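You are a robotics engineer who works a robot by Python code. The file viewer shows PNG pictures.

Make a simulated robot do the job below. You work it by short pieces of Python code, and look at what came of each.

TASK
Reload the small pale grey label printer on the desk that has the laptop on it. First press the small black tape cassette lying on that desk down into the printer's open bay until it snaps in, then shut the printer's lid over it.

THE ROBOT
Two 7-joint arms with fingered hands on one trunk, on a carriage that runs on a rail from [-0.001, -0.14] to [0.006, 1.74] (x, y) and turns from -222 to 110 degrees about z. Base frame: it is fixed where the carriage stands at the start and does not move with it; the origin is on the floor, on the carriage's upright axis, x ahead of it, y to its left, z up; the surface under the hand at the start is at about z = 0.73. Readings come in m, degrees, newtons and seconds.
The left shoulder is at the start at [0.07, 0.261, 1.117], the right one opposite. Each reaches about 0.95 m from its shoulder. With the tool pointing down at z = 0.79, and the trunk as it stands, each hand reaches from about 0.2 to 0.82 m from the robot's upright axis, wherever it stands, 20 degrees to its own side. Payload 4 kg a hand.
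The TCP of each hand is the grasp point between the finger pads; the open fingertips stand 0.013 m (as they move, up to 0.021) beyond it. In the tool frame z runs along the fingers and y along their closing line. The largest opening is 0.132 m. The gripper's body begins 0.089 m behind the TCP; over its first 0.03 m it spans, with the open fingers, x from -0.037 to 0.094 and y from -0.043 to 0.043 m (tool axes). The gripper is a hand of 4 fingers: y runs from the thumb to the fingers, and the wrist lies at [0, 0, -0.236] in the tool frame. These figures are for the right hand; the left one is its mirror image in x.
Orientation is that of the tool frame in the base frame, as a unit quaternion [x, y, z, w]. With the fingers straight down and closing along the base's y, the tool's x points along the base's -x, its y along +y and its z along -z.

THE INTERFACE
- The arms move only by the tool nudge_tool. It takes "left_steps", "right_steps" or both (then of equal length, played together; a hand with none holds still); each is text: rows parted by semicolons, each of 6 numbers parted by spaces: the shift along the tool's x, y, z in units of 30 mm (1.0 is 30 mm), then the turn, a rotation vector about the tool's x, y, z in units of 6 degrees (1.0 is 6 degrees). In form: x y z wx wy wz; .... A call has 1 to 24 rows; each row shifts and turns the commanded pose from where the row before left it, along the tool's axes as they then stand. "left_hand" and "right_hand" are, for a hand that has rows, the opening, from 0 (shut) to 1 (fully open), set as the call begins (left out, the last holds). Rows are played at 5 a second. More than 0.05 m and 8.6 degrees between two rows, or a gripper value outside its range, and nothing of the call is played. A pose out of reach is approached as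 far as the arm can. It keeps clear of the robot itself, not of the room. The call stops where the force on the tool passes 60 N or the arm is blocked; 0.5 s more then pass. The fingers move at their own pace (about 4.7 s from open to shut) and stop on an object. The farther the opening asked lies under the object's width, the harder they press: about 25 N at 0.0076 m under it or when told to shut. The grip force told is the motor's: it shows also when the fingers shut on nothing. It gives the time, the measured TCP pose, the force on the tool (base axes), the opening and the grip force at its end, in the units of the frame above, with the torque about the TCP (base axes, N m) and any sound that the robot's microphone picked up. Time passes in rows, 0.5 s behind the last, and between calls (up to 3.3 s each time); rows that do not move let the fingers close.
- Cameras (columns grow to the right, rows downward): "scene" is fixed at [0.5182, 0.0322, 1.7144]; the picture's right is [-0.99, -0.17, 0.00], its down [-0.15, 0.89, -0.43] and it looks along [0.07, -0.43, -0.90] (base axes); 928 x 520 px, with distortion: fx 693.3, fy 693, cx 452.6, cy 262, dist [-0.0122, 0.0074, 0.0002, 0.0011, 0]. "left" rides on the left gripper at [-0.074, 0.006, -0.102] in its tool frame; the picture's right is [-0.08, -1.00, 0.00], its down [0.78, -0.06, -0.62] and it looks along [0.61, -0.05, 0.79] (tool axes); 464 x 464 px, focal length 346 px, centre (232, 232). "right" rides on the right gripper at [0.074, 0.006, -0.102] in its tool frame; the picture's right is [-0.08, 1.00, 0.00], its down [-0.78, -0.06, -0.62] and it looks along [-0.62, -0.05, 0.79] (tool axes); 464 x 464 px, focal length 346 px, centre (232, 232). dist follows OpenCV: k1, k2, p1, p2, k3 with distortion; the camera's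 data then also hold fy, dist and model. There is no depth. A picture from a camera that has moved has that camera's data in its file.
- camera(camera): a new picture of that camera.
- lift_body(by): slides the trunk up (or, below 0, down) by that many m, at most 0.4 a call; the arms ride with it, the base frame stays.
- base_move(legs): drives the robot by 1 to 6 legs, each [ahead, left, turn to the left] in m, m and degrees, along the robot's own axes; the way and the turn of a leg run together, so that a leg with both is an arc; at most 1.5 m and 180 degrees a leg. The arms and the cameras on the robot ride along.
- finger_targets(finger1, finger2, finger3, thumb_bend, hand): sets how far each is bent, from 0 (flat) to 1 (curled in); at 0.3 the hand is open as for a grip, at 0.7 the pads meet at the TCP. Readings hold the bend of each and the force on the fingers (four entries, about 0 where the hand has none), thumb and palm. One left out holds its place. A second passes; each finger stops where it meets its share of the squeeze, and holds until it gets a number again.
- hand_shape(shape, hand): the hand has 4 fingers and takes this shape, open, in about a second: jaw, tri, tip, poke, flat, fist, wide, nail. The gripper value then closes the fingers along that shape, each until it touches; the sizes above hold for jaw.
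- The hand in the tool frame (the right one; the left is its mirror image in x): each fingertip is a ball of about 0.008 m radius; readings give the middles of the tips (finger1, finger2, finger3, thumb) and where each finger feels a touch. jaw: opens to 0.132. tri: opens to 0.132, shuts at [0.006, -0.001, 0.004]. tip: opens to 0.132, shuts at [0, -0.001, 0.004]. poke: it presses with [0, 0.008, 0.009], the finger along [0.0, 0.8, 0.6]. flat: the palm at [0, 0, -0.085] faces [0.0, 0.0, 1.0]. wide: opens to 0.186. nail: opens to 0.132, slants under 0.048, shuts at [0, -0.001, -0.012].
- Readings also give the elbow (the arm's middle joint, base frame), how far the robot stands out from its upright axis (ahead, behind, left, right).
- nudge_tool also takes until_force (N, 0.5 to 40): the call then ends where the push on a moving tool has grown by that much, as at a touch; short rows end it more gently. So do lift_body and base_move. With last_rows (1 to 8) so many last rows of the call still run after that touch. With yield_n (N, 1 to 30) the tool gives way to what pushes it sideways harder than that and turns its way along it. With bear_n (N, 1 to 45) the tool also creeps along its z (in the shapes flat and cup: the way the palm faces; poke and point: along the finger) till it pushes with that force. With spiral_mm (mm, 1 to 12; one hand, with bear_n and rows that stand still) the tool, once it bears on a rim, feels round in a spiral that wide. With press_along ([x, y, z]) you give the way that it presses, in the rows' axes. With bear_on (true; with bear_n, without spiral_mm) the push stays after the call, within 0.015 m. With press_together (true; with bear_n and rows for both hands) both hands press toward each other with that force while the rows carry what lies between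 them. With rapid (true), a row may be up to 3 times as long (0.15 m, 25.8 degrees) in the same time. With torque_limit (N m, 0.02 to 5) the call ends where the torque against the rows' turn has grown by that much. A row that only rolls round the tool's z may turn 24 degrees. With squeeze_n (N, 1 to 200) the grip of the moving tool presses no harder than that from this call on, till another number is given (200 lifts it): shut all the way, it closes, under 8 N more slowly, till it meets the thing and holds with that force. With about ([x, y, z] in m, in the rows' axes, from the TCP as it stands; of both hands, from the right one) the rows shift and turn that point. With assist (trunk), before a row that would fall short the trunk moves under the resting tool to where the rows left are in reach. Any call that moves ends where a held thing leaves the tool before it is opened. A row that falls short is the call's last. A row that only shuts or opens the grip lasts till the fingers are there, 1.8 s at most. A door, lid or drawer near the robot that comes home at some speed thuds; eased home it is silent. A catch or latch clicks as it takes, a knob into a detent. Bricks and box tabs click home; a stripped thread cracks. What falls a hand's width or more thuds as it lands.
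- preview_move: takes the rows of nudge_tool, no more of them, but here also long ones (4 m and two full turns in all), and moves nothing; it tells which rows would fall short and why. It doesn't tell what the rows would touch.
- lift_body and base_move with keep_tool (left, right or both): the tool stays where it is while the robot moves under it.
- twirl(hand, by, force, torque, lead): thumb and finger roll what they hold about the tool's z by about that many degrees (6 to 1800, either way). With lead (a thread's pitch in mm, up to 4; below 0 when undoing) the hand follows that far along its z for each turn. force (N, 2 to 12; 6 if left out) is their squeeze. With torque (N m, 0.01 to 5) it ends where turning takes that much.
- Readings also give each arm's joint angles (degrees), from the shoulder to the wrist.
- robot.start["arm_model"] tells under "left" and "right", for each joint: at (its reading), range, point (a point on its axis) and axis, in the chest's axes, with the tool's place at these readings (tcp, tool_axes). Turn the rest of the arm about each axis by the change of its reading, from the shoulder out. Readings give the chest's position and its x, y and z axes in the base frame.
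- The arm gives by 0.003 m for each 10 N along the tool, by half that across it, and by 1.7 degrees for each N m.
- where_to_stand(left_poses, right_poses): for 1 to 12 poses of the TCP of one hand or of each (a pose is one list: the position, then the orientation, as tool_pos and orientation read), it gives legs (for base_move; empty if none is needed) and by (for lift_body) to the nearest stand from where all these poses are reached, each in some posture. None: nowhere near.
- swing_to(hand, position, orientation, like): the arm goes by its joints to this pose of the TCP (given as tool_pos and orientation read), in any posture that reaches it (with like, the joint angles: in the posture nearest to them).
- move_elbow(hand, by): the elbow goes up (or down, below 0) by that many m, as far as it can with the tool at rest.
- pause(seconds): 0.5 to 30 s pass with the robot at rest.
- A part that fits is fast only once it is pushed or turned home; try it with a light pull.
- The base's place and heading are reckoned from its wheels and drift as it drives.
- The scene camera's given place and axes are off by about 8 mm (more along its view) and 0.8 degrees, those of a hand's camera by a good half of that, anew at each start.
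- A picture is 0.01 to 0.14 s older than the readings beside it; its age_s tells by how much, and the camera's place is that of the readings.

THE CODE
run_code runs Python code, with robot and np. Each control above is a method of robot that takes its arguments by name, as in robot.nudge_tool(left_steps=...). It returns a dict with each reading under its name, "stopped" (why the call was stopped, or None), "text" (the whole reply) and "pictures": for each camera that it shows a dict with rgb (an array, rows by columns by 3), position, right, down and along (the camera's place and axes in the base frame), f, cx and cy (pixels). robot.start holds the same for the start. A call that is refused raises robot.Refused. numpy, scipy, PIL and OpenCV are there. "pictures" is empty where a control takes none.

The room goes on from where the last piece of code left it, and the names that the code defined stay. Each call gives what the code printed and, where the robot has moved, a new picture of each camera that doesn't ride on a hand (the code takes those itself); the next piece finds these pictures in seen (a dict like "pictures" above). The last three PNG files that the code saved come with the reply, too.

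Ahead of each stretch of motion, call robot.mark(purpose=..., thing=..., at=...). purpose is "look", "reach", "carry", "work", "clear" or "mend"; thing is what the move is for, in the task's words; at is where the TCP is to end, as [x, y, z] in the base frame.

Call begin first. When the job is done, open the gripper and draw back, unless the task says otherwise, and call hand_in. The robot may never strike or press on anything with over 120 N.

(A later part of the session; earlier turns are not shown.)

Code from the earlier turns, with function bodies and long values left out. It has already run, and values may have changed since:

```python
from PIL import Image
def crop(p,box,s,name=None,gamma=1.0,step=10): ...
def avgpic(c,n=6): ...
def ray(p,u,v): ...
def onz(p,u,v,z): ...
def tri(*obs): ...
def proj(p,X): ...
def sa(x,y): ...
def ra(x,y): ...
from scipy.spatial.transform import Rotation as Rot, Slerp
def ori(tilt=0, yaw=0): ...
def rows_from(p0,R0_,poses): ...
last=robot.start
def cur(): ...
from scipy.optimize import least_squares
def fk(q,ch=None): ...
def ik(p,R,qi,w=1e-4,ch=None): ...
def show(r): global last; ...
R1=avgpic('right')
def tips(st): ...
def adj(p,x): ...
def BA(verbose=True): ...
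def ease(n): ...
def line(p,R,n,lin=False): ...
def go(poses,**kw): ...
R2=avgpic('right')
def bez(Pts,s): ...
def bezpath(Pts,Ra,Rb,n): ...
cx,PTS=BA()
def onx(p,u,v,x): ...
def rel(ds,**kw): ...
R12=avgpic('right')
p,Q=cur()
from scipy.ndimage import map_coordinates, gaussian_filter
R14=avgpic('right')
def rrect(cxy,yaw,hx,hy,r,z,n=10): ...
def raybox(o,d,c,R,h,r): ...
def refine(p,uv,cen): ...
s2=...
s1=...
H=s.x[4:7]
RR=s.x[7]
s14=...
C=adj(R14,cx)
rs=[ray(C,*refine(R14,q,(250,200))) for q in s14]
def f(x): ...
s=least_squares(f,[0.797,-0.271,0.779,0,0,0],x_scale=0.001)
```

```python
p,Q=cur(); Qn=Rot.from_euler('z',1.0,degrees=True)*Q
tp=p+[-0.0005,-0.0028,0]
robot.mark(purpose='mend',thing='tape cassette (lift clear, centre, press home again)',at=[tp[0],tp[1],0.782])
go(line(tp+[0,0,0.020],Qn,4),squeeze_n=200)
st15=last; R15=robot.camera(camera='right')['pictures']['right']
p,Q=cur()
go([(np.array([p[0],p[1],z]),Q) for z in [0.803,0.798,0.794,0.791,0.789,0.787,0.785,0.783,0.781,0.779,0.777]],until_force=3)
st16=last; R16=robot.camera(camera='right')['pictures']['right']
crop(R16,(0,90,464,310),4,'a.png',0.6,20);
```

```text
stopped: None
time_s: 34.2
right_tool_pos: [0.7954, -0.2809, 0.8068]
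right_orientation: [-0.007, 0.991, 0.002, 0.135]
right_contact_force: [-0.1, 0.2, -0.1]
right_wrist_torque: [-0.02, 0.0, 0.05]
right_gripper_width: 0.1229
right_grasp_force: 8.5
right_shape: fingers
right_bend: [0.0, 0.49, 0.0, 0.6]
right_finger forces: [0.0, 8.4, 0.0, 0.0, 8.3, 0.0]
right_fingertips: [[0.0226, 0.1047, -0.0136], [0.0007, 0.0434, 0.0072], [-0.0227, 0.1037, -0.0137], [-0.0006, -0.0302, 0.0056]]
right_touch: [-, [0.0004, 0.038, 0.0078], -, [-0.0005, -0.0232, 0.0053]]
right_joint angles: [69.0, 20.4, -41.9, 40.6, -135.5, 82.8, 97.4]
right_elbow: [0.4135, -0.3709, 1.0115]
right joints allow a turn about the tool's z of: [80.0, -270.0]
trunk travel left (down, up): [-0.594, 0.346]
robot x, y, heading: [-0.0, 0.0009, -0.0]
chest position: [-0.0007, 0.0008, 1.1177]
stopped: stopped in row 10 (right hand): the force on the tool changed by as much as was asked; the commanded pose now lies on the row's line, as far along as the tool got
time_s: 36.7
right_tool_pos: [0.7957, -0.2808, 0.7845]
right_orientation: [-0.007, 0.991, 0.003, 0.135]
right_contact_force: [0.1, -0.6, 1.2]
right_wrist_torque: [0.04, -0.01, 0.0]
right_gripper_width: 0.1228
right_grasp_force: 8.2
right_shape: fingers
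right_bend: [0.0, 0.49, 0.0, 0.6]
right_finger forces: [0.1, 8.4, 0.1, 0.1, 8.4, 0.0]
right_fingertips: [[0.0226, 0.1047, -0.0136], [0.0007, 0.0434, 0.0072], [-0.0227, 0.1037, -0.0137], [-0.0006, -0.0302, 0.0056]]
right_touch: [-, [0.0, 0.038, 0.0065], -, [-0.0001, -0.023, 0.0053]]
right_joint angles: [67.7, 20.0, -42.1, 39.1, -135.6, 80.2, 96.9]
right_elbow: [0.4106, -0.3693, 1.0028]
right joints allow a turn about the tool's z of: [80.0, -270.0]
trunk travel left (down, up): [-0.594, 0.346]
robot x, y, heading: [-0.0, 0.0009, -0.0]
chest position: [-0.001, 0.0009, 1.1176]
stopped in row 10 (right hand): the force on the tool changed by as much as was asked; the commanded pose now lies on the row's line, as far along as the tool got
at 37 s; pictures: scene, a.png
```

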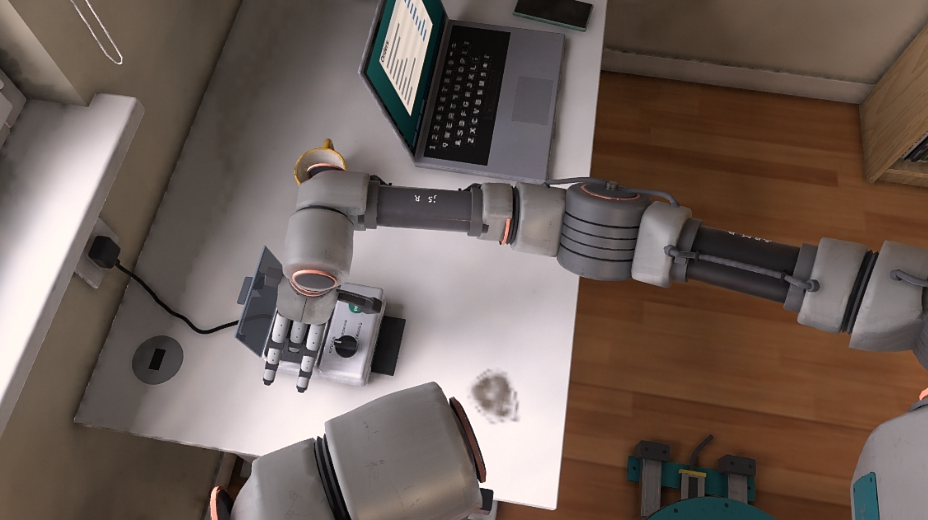

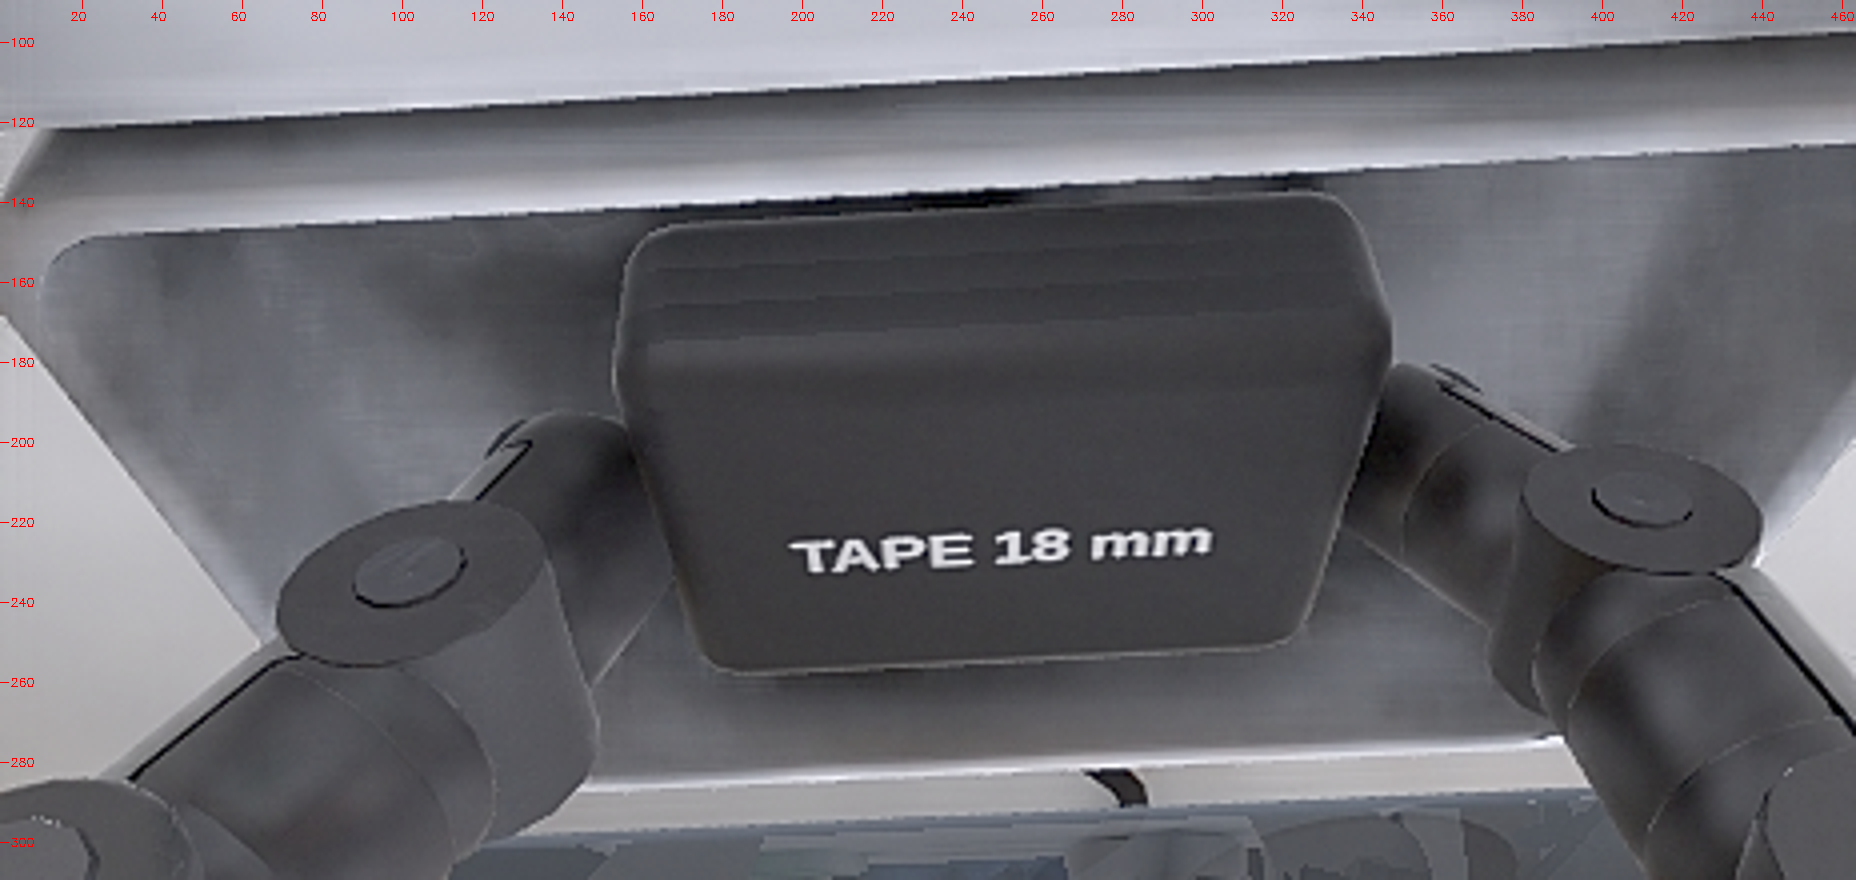

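```python
p,Q=cur()
robot.mark(purpose='work',thing='tape cassette',at=[p[0],p[1],0.781])
go([(p,Q)]*6,bear_n=15,press_along=Q.inv().apply([0,0,-1]).tolist())
print([k for k in last if k not in robot.start])
st17=last; R17=robot.camera(camera='right')['pictures']['right']; crop(R17,(0,90,464,310),4,'a.png',0.6,20); print(tips(last))
```

```text
stopped: None
time_s: 38.2
right_tool_pos: [0.7951, -0.2818, 0.7801]
right_orientation: [-0.007, 0.99, 0.003, 0.139]
right_contact_force: [0.0, -2.2, 13.2]
right_mean force: [0.92, -1.53, 10.38]
right_wrist_torque: [0.07, -0.02, 0.0]
right_gripper_width: 0.1224
right_grasp_force: 10.0
right_shape: fingers
right_bend: [0.0, 0.49, 0.0, 0.6]
right_finger forces: [0.0, 9.1, 0.0, 0.1, 11.0, 0.0]
right_fingertips: [[0.0226, 0.1047, -0.0136], [0.0007, 0.0434, 0.0072], [-0.0227, 0.1037, -0.0137], [-0.0002, -0.0295, 0.0048]]
right_touch: [-, [0.0005, 0.0379, 0.0067], -, [0.0003, -0.0221, 0.0055]]
right_joint angles: [67.4, 19.8, -42.1, 38.5, -135.5, 79.3, 96.6]
right_elbow: [0.4093, -0.3682, 1.0015]
right joints allow a turn about the tool's z of: [80.0, -270.0]
trunk travel left (down, up): [-0.594, 0.346]
robot x, y, heading: [-0.0, 0.0009, -0.0]
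chest position: [-0.0009, -0.0001, 1.1168]
heard: snap
['left_mean force', 'right_mean force', 'right_touch', "right joints allow a turn about the tool's z of", 'heard']
[[ 0.7681 -0.1775  0.7874]
 [ 0.7958 -0.2384  0.7732]
 [ 0.8116 -0.1779  0.7999]
 [ 0.797  -0.3113  0.7754]]
at 38 s; pictures: scene, a.png
```

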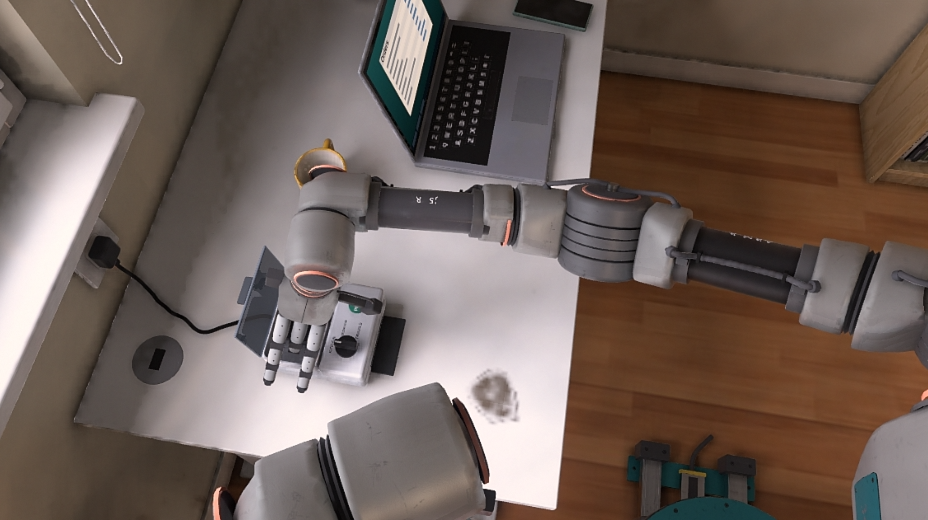

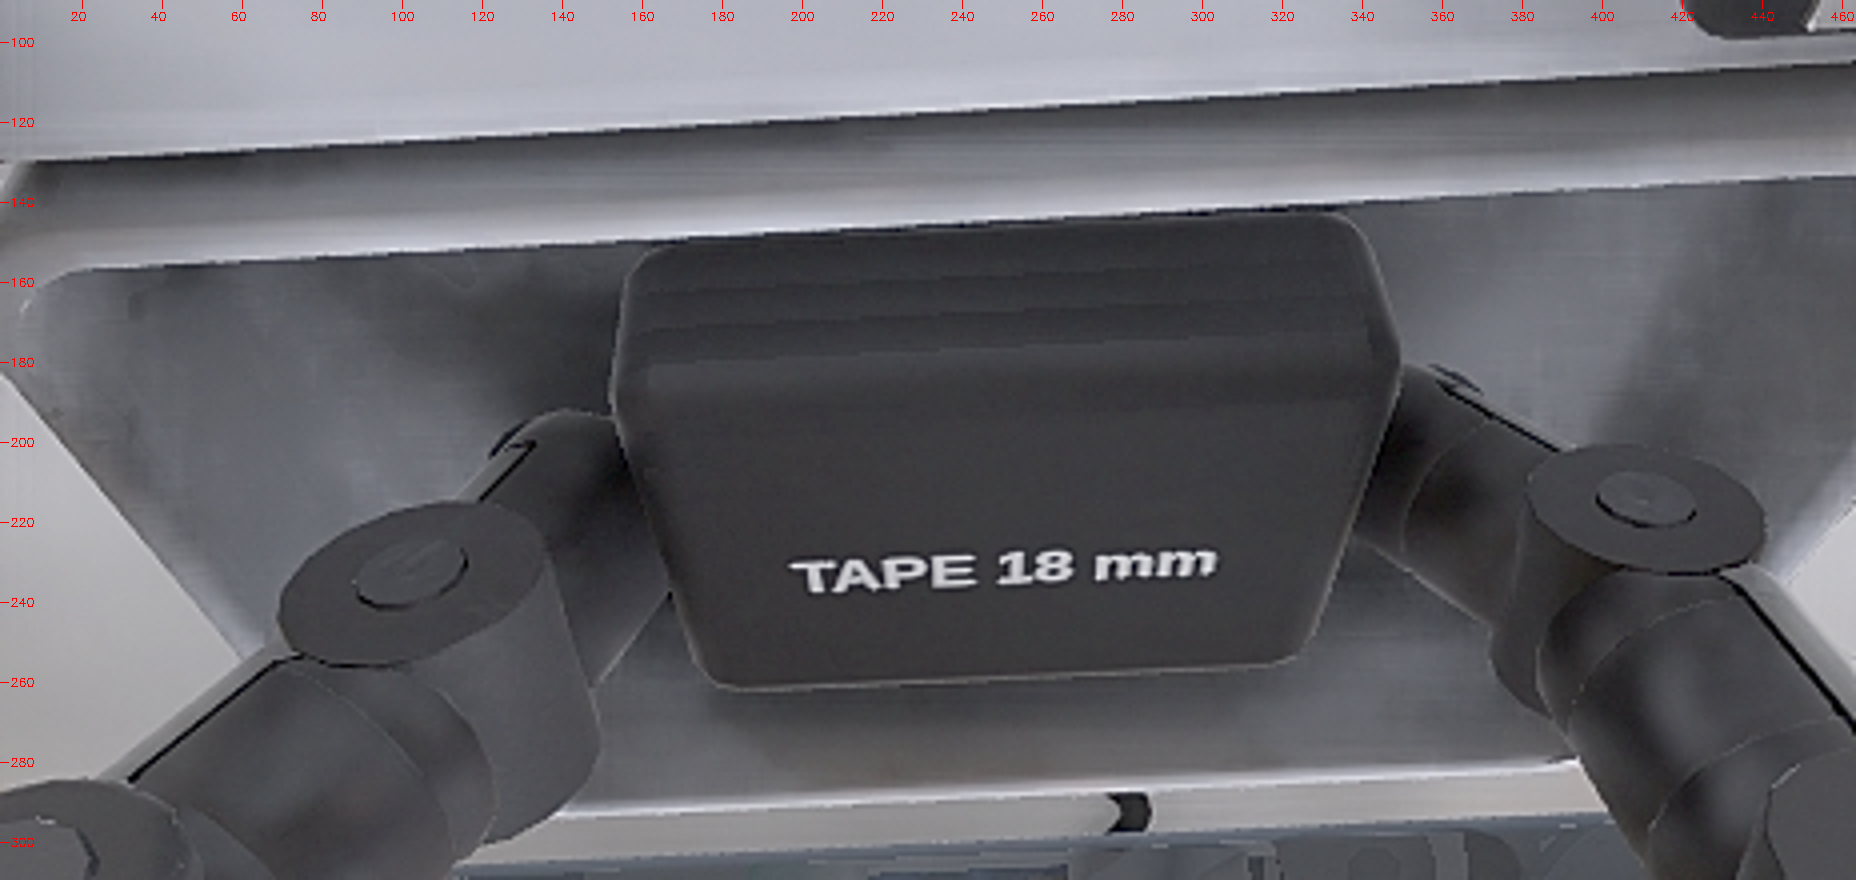

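```python
p,Q=cur()
robot.mark(purpose='work',thing='tape cassette (light pull)',at=[p[0],p[1],0.782])
rel([(0,0,d) for d in (0.004,0.0075,0.0095,0.011,0.011,0.011,0.011)])
st18=last; R18=robot.camera(camera='right')['pictures']['right']; crop(R18,(0,90,464,310),4,'a.png',0.6,20); print(tips(last))
```

```text
stopped: None
time_s: 39.7
right_tool_pos: [0.7958, -0.2823, 0.7828]
right_orientation: [-0.007, 0.991, 0.002, 0.135]
right_contact_force: [-0.2, -0.3, -3.3]
right_mean force: [-0.09, 0.31, -3.26]
right_wrist_torque: [0.05, 0.03, 0.01]
right_gripper_width: 0.1225
right_grasp_force: 8.3
right_shape: fingers
right_bend: [0.0, 0.48, 0.0, 0.6]
right_finger forces: [0.1, 8.3, 0.1, 0.1, 8.1, 0.0]
right_fingertips: [[0.0226, 0.1047, -0.0136], [0.0007, 0.0434, 0.0072], [-0.0227, 0.1037, -0.0137], [-0.0002, -0.0295, 0.0048]]
right_touch: [-, [-0.0004, 0.0377, 0.007], -, [0.0006, -0.0222, 0.0046]]
right_joint angles: [67.7, 19.9, -42.3, 38.8, -135.4, 80.0, 96.7]
right_elbow: [0.4092, -0.3655, 1.0036]
right joints allow a turn about the tool's z of: [80.0, -270.0]
trunk travel left (down, up): [-0.594, 0.346]
robot x, y, heading: [-0.0, 0.0009, -0.0]
chest position: [-0.0006, 0.0001, 1.1162]
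[[ 0.7689 -0.178   0.7901]
 [ 0.7964 -0.2389  0.7758]
 [ 0.8125 -0.1784  0.8023]
 [ 0.7977 -0.3118  0.7782]]
at 40 s; pictures: scene, a.png
```

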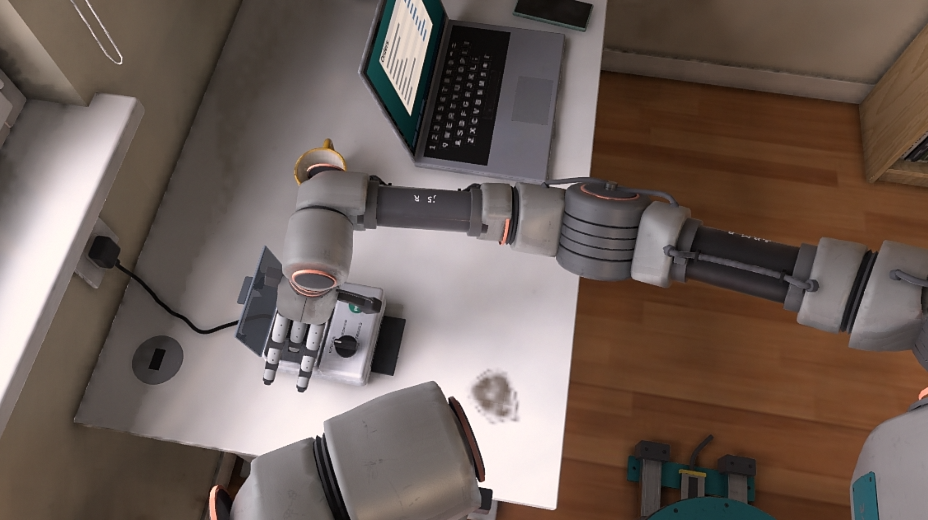

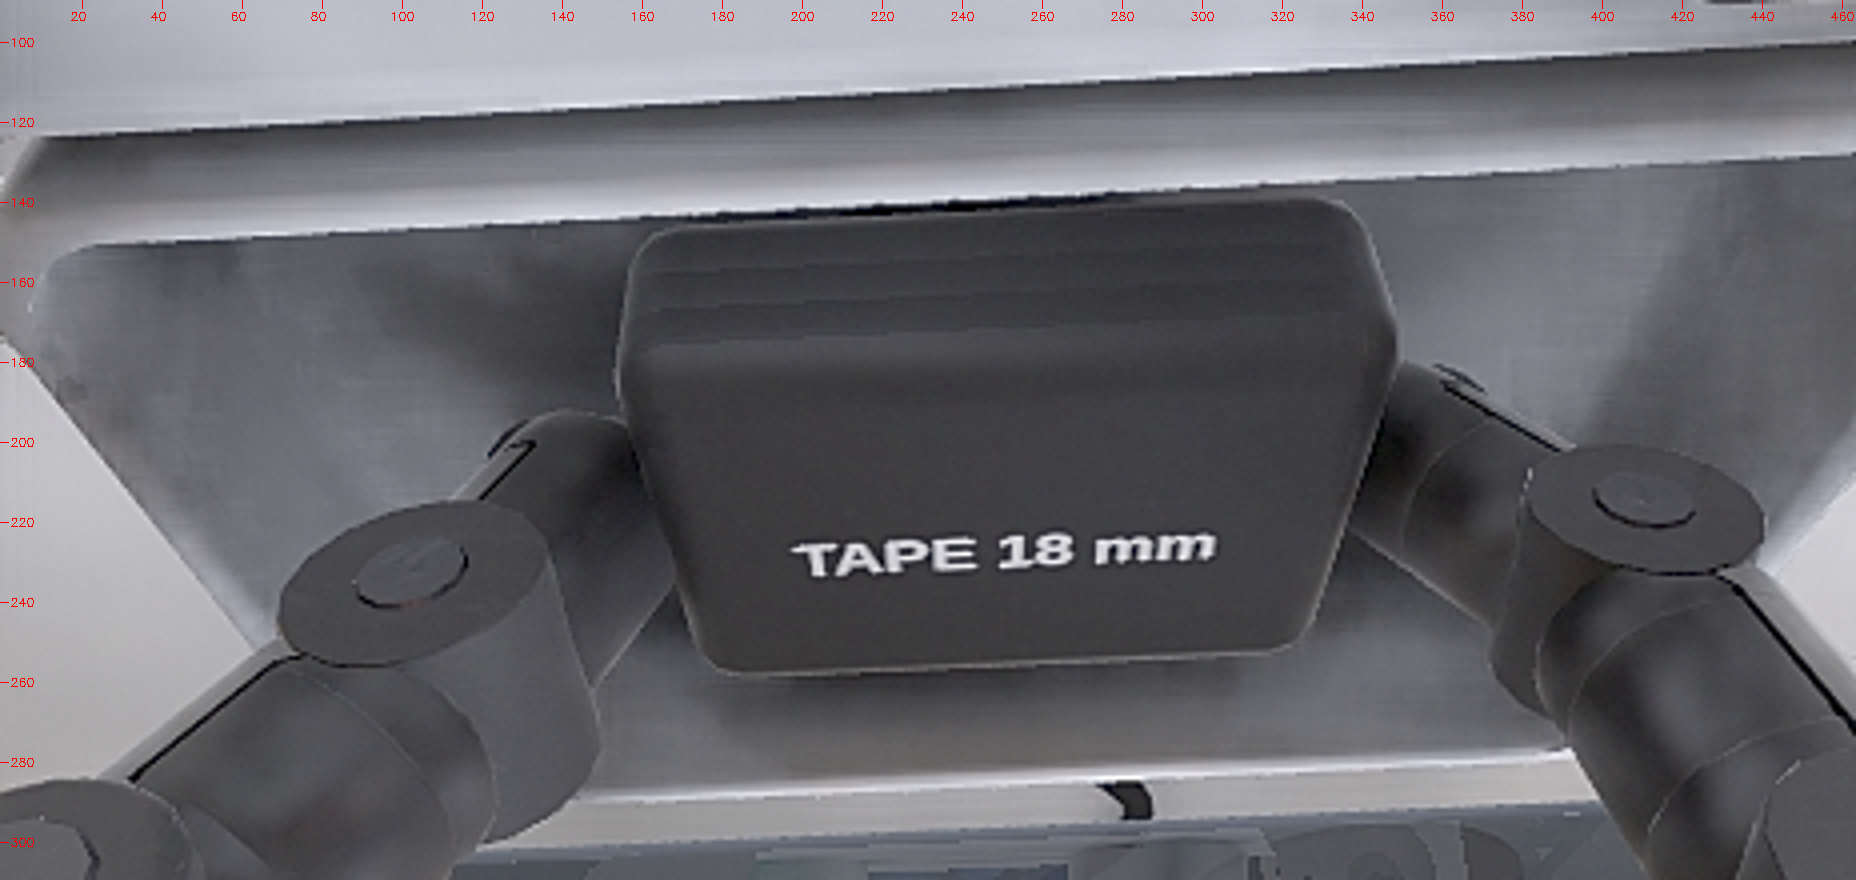

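```python
p,Q=cur()
robot.mark(purpose='clear',thing='tape cassette',at=[0.797,-0.2815,0.83])
show(robot.finger_targets(finger2=0.43,thumb_bend=0.54,hand='right'))
p,Q=cur(); QL=ori(30,-0.5); YL=-0.2808
above=np.array([0.853,YL,0.904]); behind=np.array([0.873,YL,0.867])
sl=Slerp([0,1],Rot.concatenate([Q,QL]))
W=[(p+[0,0,0.004],0),(p+[0,0,0.016],0),((0.796,-0.2815,0.822),0.05),((0.797,YL,0.85),0.25),((0.803,YL,0.877),0.5),((0.816,YL,0.897),0.75),((0.835,YL,0.906),0.93),(above,1),((0.863,YL,0.893),1)]
path=[(np.array(a),sl(s)) for a,s in W]
pv=robot.preview_move(right_steps=rows_from(*cur(),path+[(behind+[0.004,0,0],QL)]))['text']; print(pv)
if 'fall short' not in pv and max(last['right_finger forces'])<1:
    robot.mark(purpose='reach',thing="printer's lid",at=behind.tolist())
    go(path)
st19=last; R19=robot.camera(camera='right')['pictures']['right']; crop(R19,(0,0,464,464),2,'a.png',0.6,20); print(tips(last))
```

```text
stopped: None
time_s: 40.9
right_tool_pos: [0.7966, -0.2822, 0.7835]
right_orientation: [-0.007, 0.991, 0.002, 0.135]
right_contact_force: [0.9, -0.5, -0.3]
right_mean force: [-0.02, -0.11, -0.69]
right_wrist_torque: [0.0, -0.02, 0.0]
right_gripper_width: 0.1284
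right_grasp_force: 0.0
right_shape: fingers
right_bend: [0.0, 0.43, 0.0, 0.53]
right_finger forces: [0.0, 0.1, 0.0, 0.1, 0.0, 0.1]
right_fingertips: [[0.022, 0.1043, -0.0131], [-0.0001, 0.0528, 0.0052], [-0.0227, 0.1037, -0.0137], [0.0003, -0.0368, 0.0047]]
right_joint angles: [67.8, 20.0, -42.4, 38.9, -135.4, 80.1, 96.8]
right_elbow: [0.4092, -0.3655, 1.0036]
trunk travel left (down, up): [-0.594, 0.346]
robot x, y, heading: [-0.0, 0.0009, -0.0]
chest position: [-0.0009, 0.0002, 1.1163]
every row is in reach
right fingertips at the last pose, as now bent (base frame): [[0.85, -0.175, 0.867], [0.879, -0.226, 0.863], [0.889, -0.175, 0.891], [0.878, -0.316, 0.864]]
stopped: None
time_s: 43.2
right_tool_pos: [0.8611, -0.2767, 0.8935]
right_orientation: [0.0, 0.966, 0.001, 0.258]
right_contact_force: [0.0, -0.3, 0.5]
right_wrist_torque: [0.0, -0.02, 0.01]
right_gripper_width: 0.1281
right_grasp_force: 0.0
right_shape: fingers
right_bend: [0.0, 0.43, 0.0, 0.54]
right_finger forces: [0.0, 0.1, 0.0, 0.0, 0.1, 0.0]
right_fingertips: [[0.022, 0.1043, -0.0131], [-0.0001, 0.0528, 0.0052], [-0.0227, 0.1037, -0.0137], [-0.0003, -0.0357, 0.0039]]
right_joint angles: [75.8, 18.8, -41.5, 37.3, -137.7, 73.2, 97.5]
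right_elbow: [0.424, -0.3603, 1.0503]
right joints allow a turn about the tool's z of: [80.0, -270.0]
trunk travel left (down, up): [-0.594, 0.346]
robot x, y, heading: [-0.0, 0.0009, -0.0]
chest position: [-0.0009, 0.0003, 1.1163]
[[ 0.8354 -0.1724  0.8941]
 [ 0.8638 -0.2239  0.8891]
 [ 0.8739 -0.173   0.9169]
 [ 0.8633 -0.3124  0.8902]]
at 43 s; pictures: scene, a.png
```

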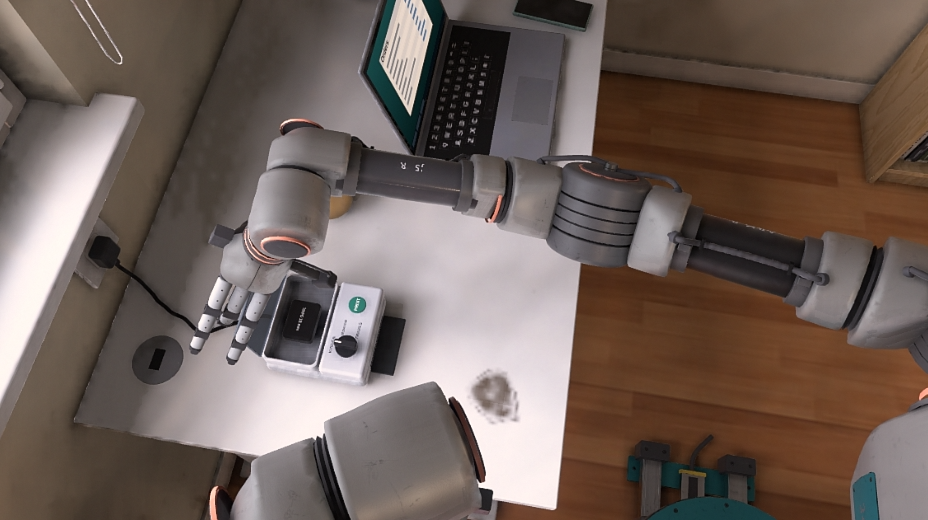

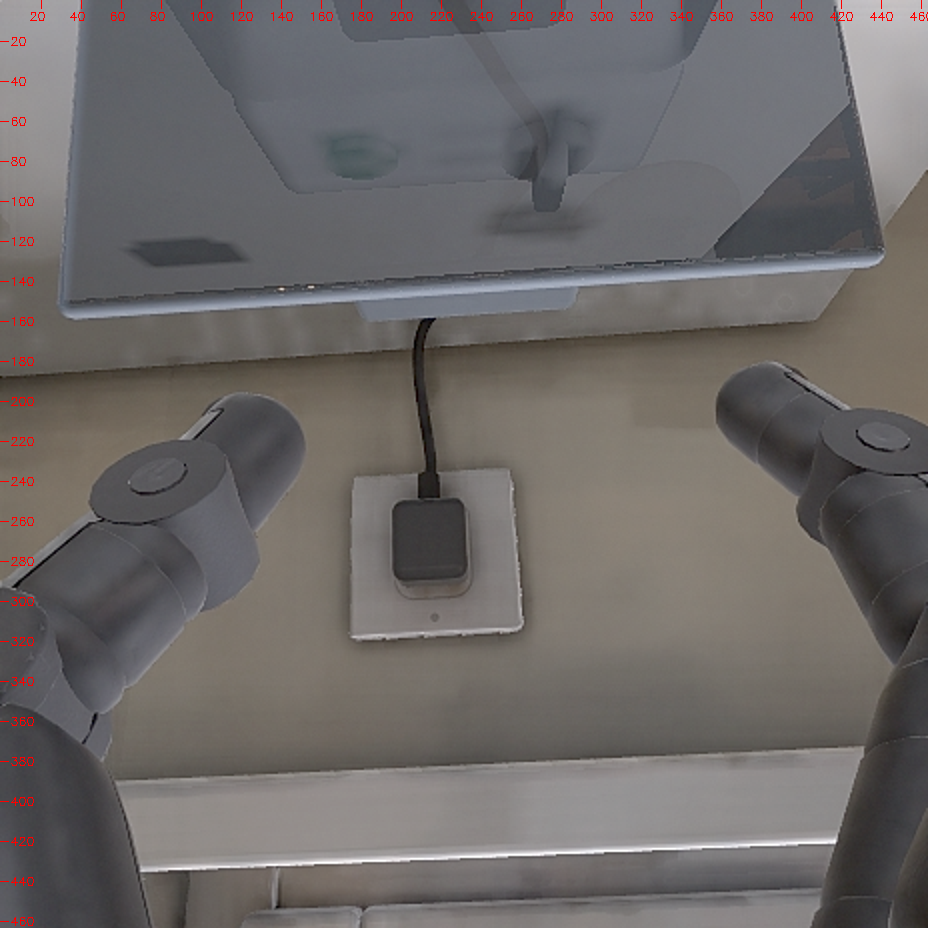

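```python
C=adj(R19,cx)
for z in (0.873,0.875,0.877): print(z,[onz(C,*q,z) for q in [(29,158.5),(441.5,131.5),(182,160),(284,153.5)]])
C=adj(R18,cx)
for x in (0.836,0.839): 
    o,d=ray(C,270,297.5); print('lid bottom',o+d*(x-o[0])/d[0])
HG=np.array([0.838,0.791])
def lidpose(phi,th,r=0.073,extra=0):
    al=np.radians(max(0,phi-90+th)); n=0.0015+(0.0095+0.011*np.sin(al))/np.cos(al)+extra
    f=np.radians(phi); b=HG+r*np.array([-np.cos(f),np.sin(f)])+n*np.array([np.sin(f),np.cos(f)])
    Q=ori(th,-0.5); return np.array([b[0],-0.2815,b[1]])-0.0045*Q.as_matrix()[:,2],Q
arc=[(np.array([0.868,-0.280,0.883]),QL),(np.array([0.873,-0.2815,0.872]),QL),lidpose(100,30,extra=0.002)]
for ph in np.linspace(96,18,14): arc.append(lidpose(ph,20+10*(ph-18)/78,r=0.070+0.003*(ph-18)/78))
print(np.array([a for a,_ in arc])); print(lidpose(0,20,0.07)[0])
print(robot.preview_move(right_steps=rows_from(*cur(),arc+[lidpose(-8,20,0.07)]))['text'])
```

```text
0.873 [array([ 0.8473, -0.3436,  0.873 ]), array([ 0.8479, -0.2057,  0.873 ]), array([ 0.8543, -0.2924,  0.873 ]), array([ 0.8545, -0.2564,  0.873 ])]
0.875 [array([ 0.8446, -0.3415,  0.875 ]), array([ 0.8452, -0.2076,  0.875 ]), array([ 0.8513, -0.2918,  0.875 ]), array([ 0.8515, -0.2569,  0.875 ])]
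0.877 [array([ 0.8418, -0.3394,  0.877 ]), array([ 0.8424, -0.2095,  0.877 ]), array([ 0.8484, -0.2912,  0.877 ]), array([ 0.8485, -0.2573,  0.877 ])]
lid bottom [ 0.836  -0.2656  0.7938]
lid bottom [ 0.839  -0.2654  0.7924]
[[ 0.868  -0.28    0.883 ]
 [ 0.873  -0.2815  0.872 ]
 [ 0.8732 -0.2815  0.8624]
 [ 0.8645 -0.2815  0.8653]
 [ 0.8543 -0.2815  0.8677]
 [ 0.8445 -0.2815  0.8688]
 [ 0.835  -0.2815  0.8687]
 [ 0.8259 -0.2815  0.8675]
 [ 0.8172 -0.2815  0.8653]
 [ 0.8098 -0.2815  0.8626]
 [ 0.8031 -0.2815  0.8593]
 [ 0.7967 -0.2815  0.8554]
 [ 0.7909 -0.2815  0.8508]
 [ 0.7856 -0.2815  0.8456]
 [ 0.7808 -0.2815  0.8399]
 [ 0.7767 -0.2815  0.8338]
 [ 0.7733 -0.2815  0.8273]]
[ 0.7665 -0.2815  0.8062]
every row is in reach
right fingertips at the last pose, as now bent (base frame): [[0.742, -0.18, 0.8], [0.769, -0.231, 0.792], [0.785, -0.18, 0.817], [0.768, -0.32, 0.793]]
at 43 s; pictures: scene
```

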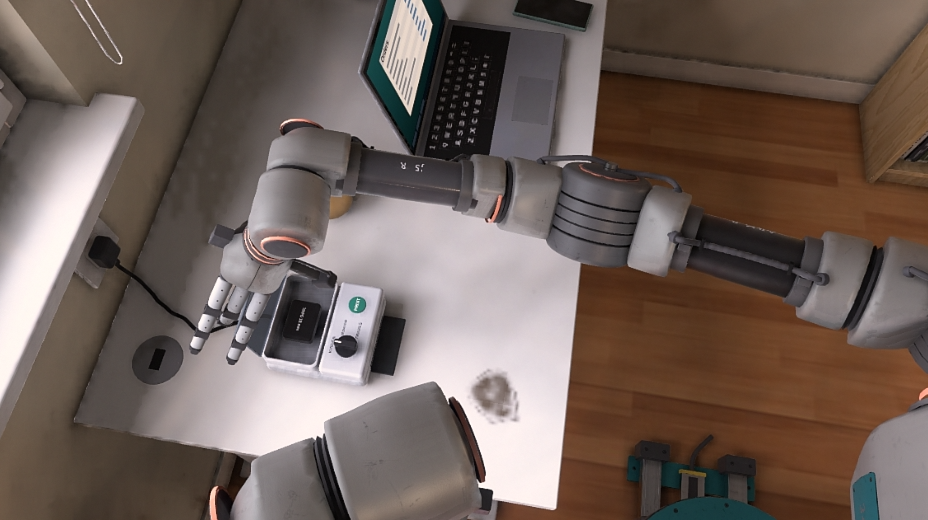

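```python
robot.mark(purpose='work',thing="printer's lid",at=[0.7665,-0.2815,0.806])
go(arc,until_force=4)
st20=last; R20=robot.camera(camera='right')['pictures']['right']; crop(R20,(0,0,464,464),2,'a.png',0.6,20); print(tips(last))
```

```text
stopped: None
time_s: 49.8
right_tool_pos: [0.7729, -0.2832, 0.8266]
right_orientation: [0.005, 0.985, -0.003, 0.175]
right_contact_force: [-0.1, -0.2, -0.4]
right_wrist_torque: [0.01, 0.01, -0.01]
right_gripper_width: 0.1279
right_grasp_force: 0.0
right_shape: fingers
right_bend: [0.0, 0.43, 0.0, 0.54]
right_finger forces: [0.0, 0.0, 0.0, 0.1, 0.1, 0.1]
right_fingertips: [[0.022, 0.1043, -0.0131], [-0.0001, 0.0528, 0.0052], [-0.0227, 0.1037, -0.0137], [-0.0003, -0.0357, 0.0039]]
right_joint angles: [64.8, 26.9, -42.7, 57.6, -134.8, 85.0, 106.2]
right_elbow: [0.3881, -0.4112, 0.9934]
right joints allow a turn about the tool's z of: [80.0, -280.0]
trunk travel left (down, up): [-0.594, 0.346]
robot x, y, heading: [-0.0, 0.0009, -0.0]
chest position: [-0.001, 0.0002, 1.1165]
[[ 0.7489 -0.1786  0.8309]
 [ 0.7754 -0.2304  0.8215]
 [ 0.7906 -0.1796  0.8468]
 [ 0.7741 -0.3189  0.8232]]
at 50 s; pictures: scene, a.png
```

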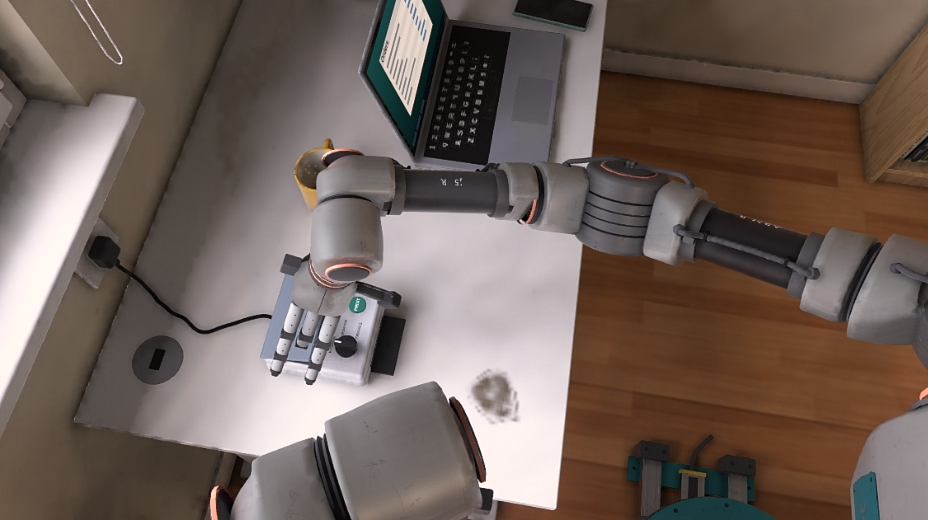

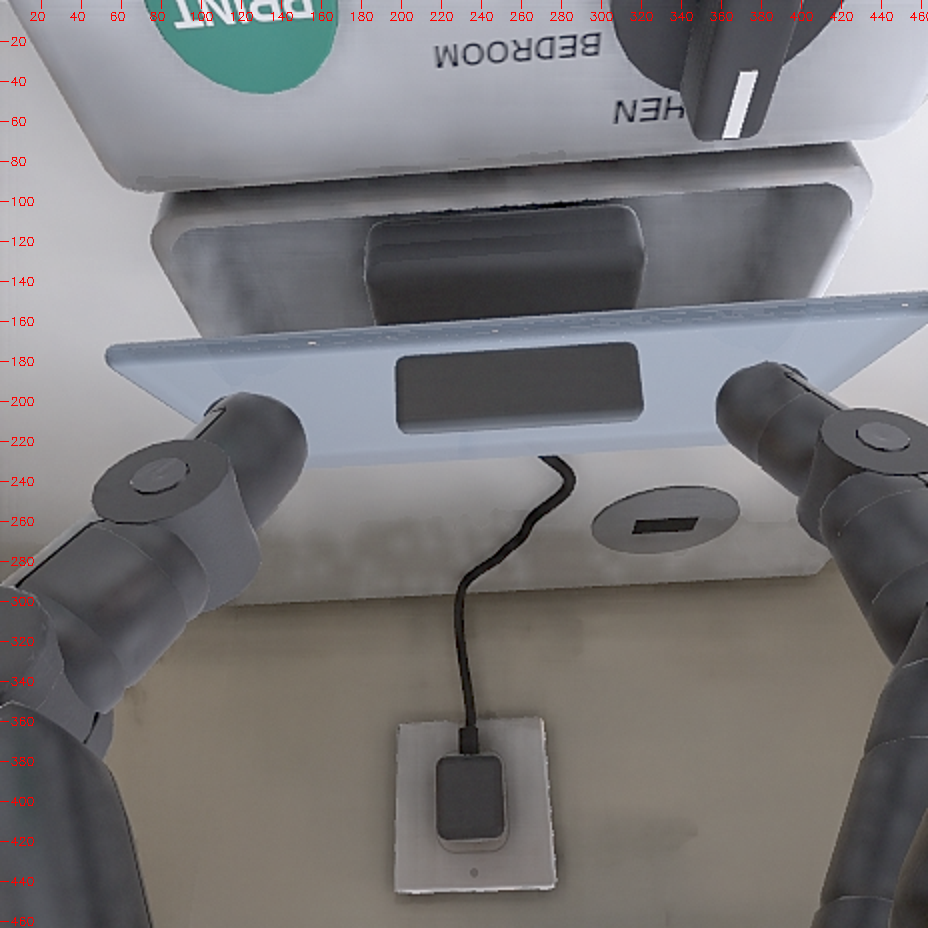

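```python
p,Q=cur()
robot.mark(purpose='work',thing="printer's lid",at=[0.767,-0.283,0.806])
go([(np.array([x,p[1],z]),Q) for x,z in [(0.771,0.822),(0.7695,0.8175),(0.7683,0.8135),(0.7675,0.810),(0.767,0.807),(0.767,0.8045),(0.767,0.802),(0.767,0.7995),(0.767,0.797),(0.767,0.7945)]],until_force=10)
st21=last; R21=robot.camera(camera='right')['pictures']['right']; crop(R21,(0,0,464,464),2,'a.png',0.6,20); print(tips(last))
```

```text
stopped: stopped in row 10 (right hand): the force on the tool changed by as much as was asked; the commanded pose now lies on the row's line, as far along as the tool got
time_s: 52.2
right_tool_pos: [0.7678, -0.2831, 0.807]
right_orientation: [0.006, 0.984, -0.003, 0.177]
right_contact_force: [0.4, -0.8, 2.4]
right_wrist_torque: [0.11, 0.03, 0.01]
right_gripper_width: 0.1275
right_grasp_force: 1.1
right_shape: fingers
right_bend: [0.0, 0.43, 0.0, 0.54]
right_finger forces: [0.0, 2.7, 0.1, 0.0, 0.1, 0.1]
right_fingertips: [[0.022, 0.1043, -0.0131], [-0.0005, 0.0524, 0.006], [-0.0227, 0.1037, -0.0137], [-0.0002, -0.0364, 0.0033]]
right_touch: [-, [0.0056, 0.0553, 0.0145], -, -]
right_joint angles: [62.7, 27.3, -43.0, 58.3, -134.9, 83.2, 106.7]
right_elbow: [0.3823, -0.4126, 0.9806]
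right joints allow a turn about the tool's z of: [80.0, -280.0]
trunk travel left (down, up): [-0.595, 0.345]
robot x, y, heading: [-0.0, 0.0009, -0.0]
chest position: [-0.0007, -0.0006, 1.1172]
heard: thud
stopped in row 10 (right hand): the force on the tool changed by as much as was asked; the commanded pose now lies on the row's line, as far along as the tool got
[[ 0.744  -0.1785  0.8112]
 [ 0.771  -0.2308  0.8014]
 [ 0.7856 -0.1795  0.8274]
 [ 0.7687 -0.3195  0.8041]]
at 52 s; pictures: scene, a.png
```

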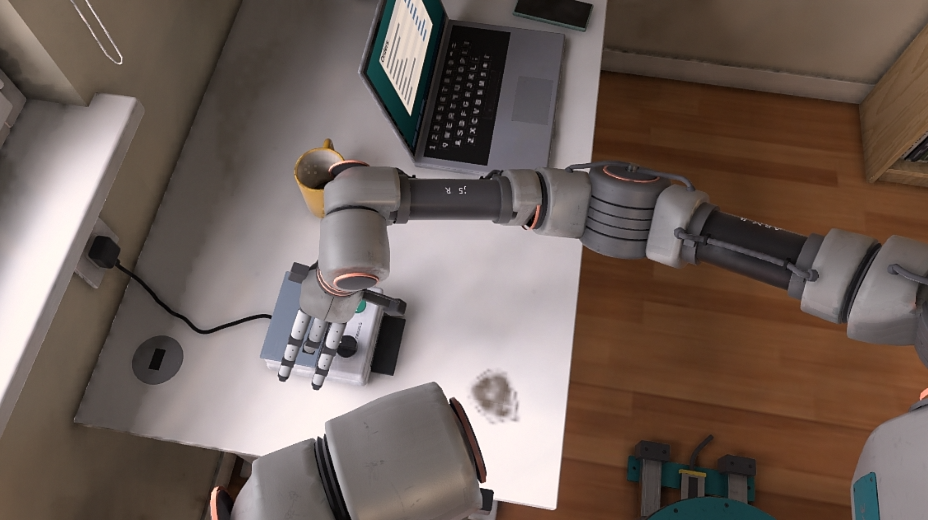

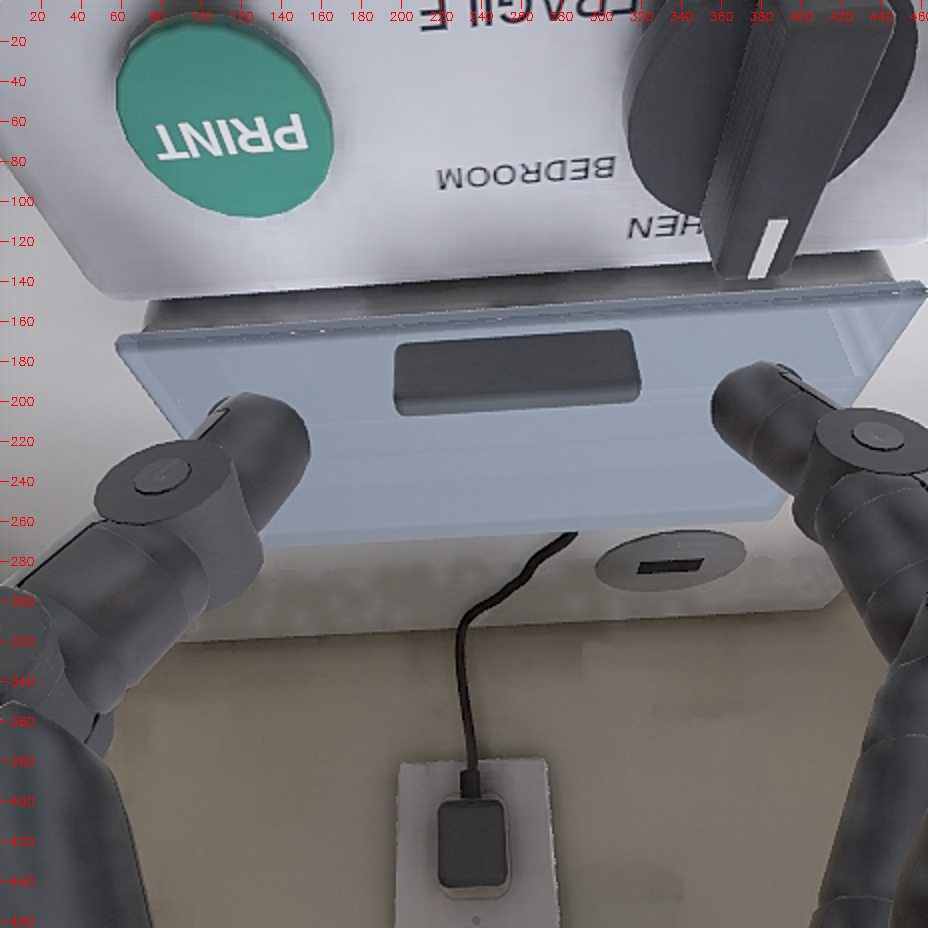

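```python
C=adj(R21,cx)
print([onz(C,*q,0.790) for q in [(57,171),(463,143),(140,272.7),(385,259.5)]])
p,Q=cur(); end=np.array([0.60,-0.32,0.97])
robot.mark(purpose='clear',thing="printer's lid",at=end.tolist())
path=bezpath([p,p+[0,0,0.10],end],Q,Q,12)
go([(p+[0,0,0.012],Q),(p+[-0.004,0,0.035],Q),(p+[-0.014,-0.003,0.06],Q)])
go(line(end,Q,10),right_hand=1.0)
SE=avgpic('scene'); crop(SE,(225,235,425,405),6,'a.png',0.8)
RE=avgpic('right'); crop(RE,(0,0,464,464),2,'b.png',0.7,20)
print(onz(adj(SE,cx),356.4,304.2,0.79))
```

```text
[array([ 0.7572, -0.3416,  0.79  ]), array([ 0.7582, -0.2037,  0.79  ]), array([ 0.8426, -0.3385,  0.79  ]), array([ 0.8438, -0.2038,  0.79  ])]
stopped: None
time_s: 53.3
right_tool_pos: [0.7545, -0.2872, 0.864]
right_orientation: [0.006, 0.984, -0.003, 0.177]
right_contact_force: [-0.5, -0.2, 0.2]
right_wrist_torque: [0.0, 0.0, 0.01]
right_gripper_width: 0.128
right_grasp_force: 0.2
right_shape: fingers
right_bend: [0.0, 0.43, 0.0, 0.54]
right_finger forces: [0.0, 0.0, 0.1, 0.0, 0.1, 0.0]
right_fingertips: [[0.022, 0.1043, -0.0131], [0.0006, 0.0533, 0.0051], [-0.0227, 0.1037, -0.0137], [-0.0002, -0.0364, 0.0033]]
right_joint angles: [65.9, 29.9, -42.6, 64.6, -132.7, 90.2, 109.0]
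right_elbow: [0.3827, -0.4288, 1.0012]
right joints allow a turn about the tool's z of: [80.0, -290.0]
trunk travel left (down, up): [-0.595, 0.345]
robot x, y, heading: [-0.0, 0.0009, -0.0]
chest position: [-0.0002, -0.0013, 1.1174]
stopped: None
time_s: 55.8
right_tool_pos: [0.5998, -0.3195, 0.9716]
right_orientation: [0.006, 0.984, -0.003, 0.177]
right_contact_force: [-0.4, 0.0, 0.3]
right_wrist_torque: [0.0, 0.01, -0.02]
right_gripper_width: 0.1317
right_grasp_force: 0.1
right_shape: tip
right_bend: [0.0, 0.3, 0.05, 0.3]
right_finger forces: [0.0, 0.0, 0.0, 0.0, 0.0, 0.0]
right_fingertips: [[0.0227, 0.1026, -0.0125], [-0.0001, 0.0747, 0.0048], [-0.0229, 0.0979, -0.0077], [-0.0001, -0.0763, 0.0029]]
right_joint angles: [70.7, 51.6, -47.4, 99.2, -112.4, 102.7, 126.7]
right_elbow: [0.3113, -0.5391, 1.0556]
right joints allow a turn about the tool's z of: [50.0, -300.0]
trunk travel left (down, up): [-0.595, 0.345]
robot x, y, heading: [-0.0, 0.0009, -0.0]
chest position: [0.0003, -0.0005, 1.1177]
diff 0.7961552276746242
diff 7.773330670332937
[ 0.721  -0.3071  0.79  ]
at 56 s; pictures: scene, a.png, b.png
```

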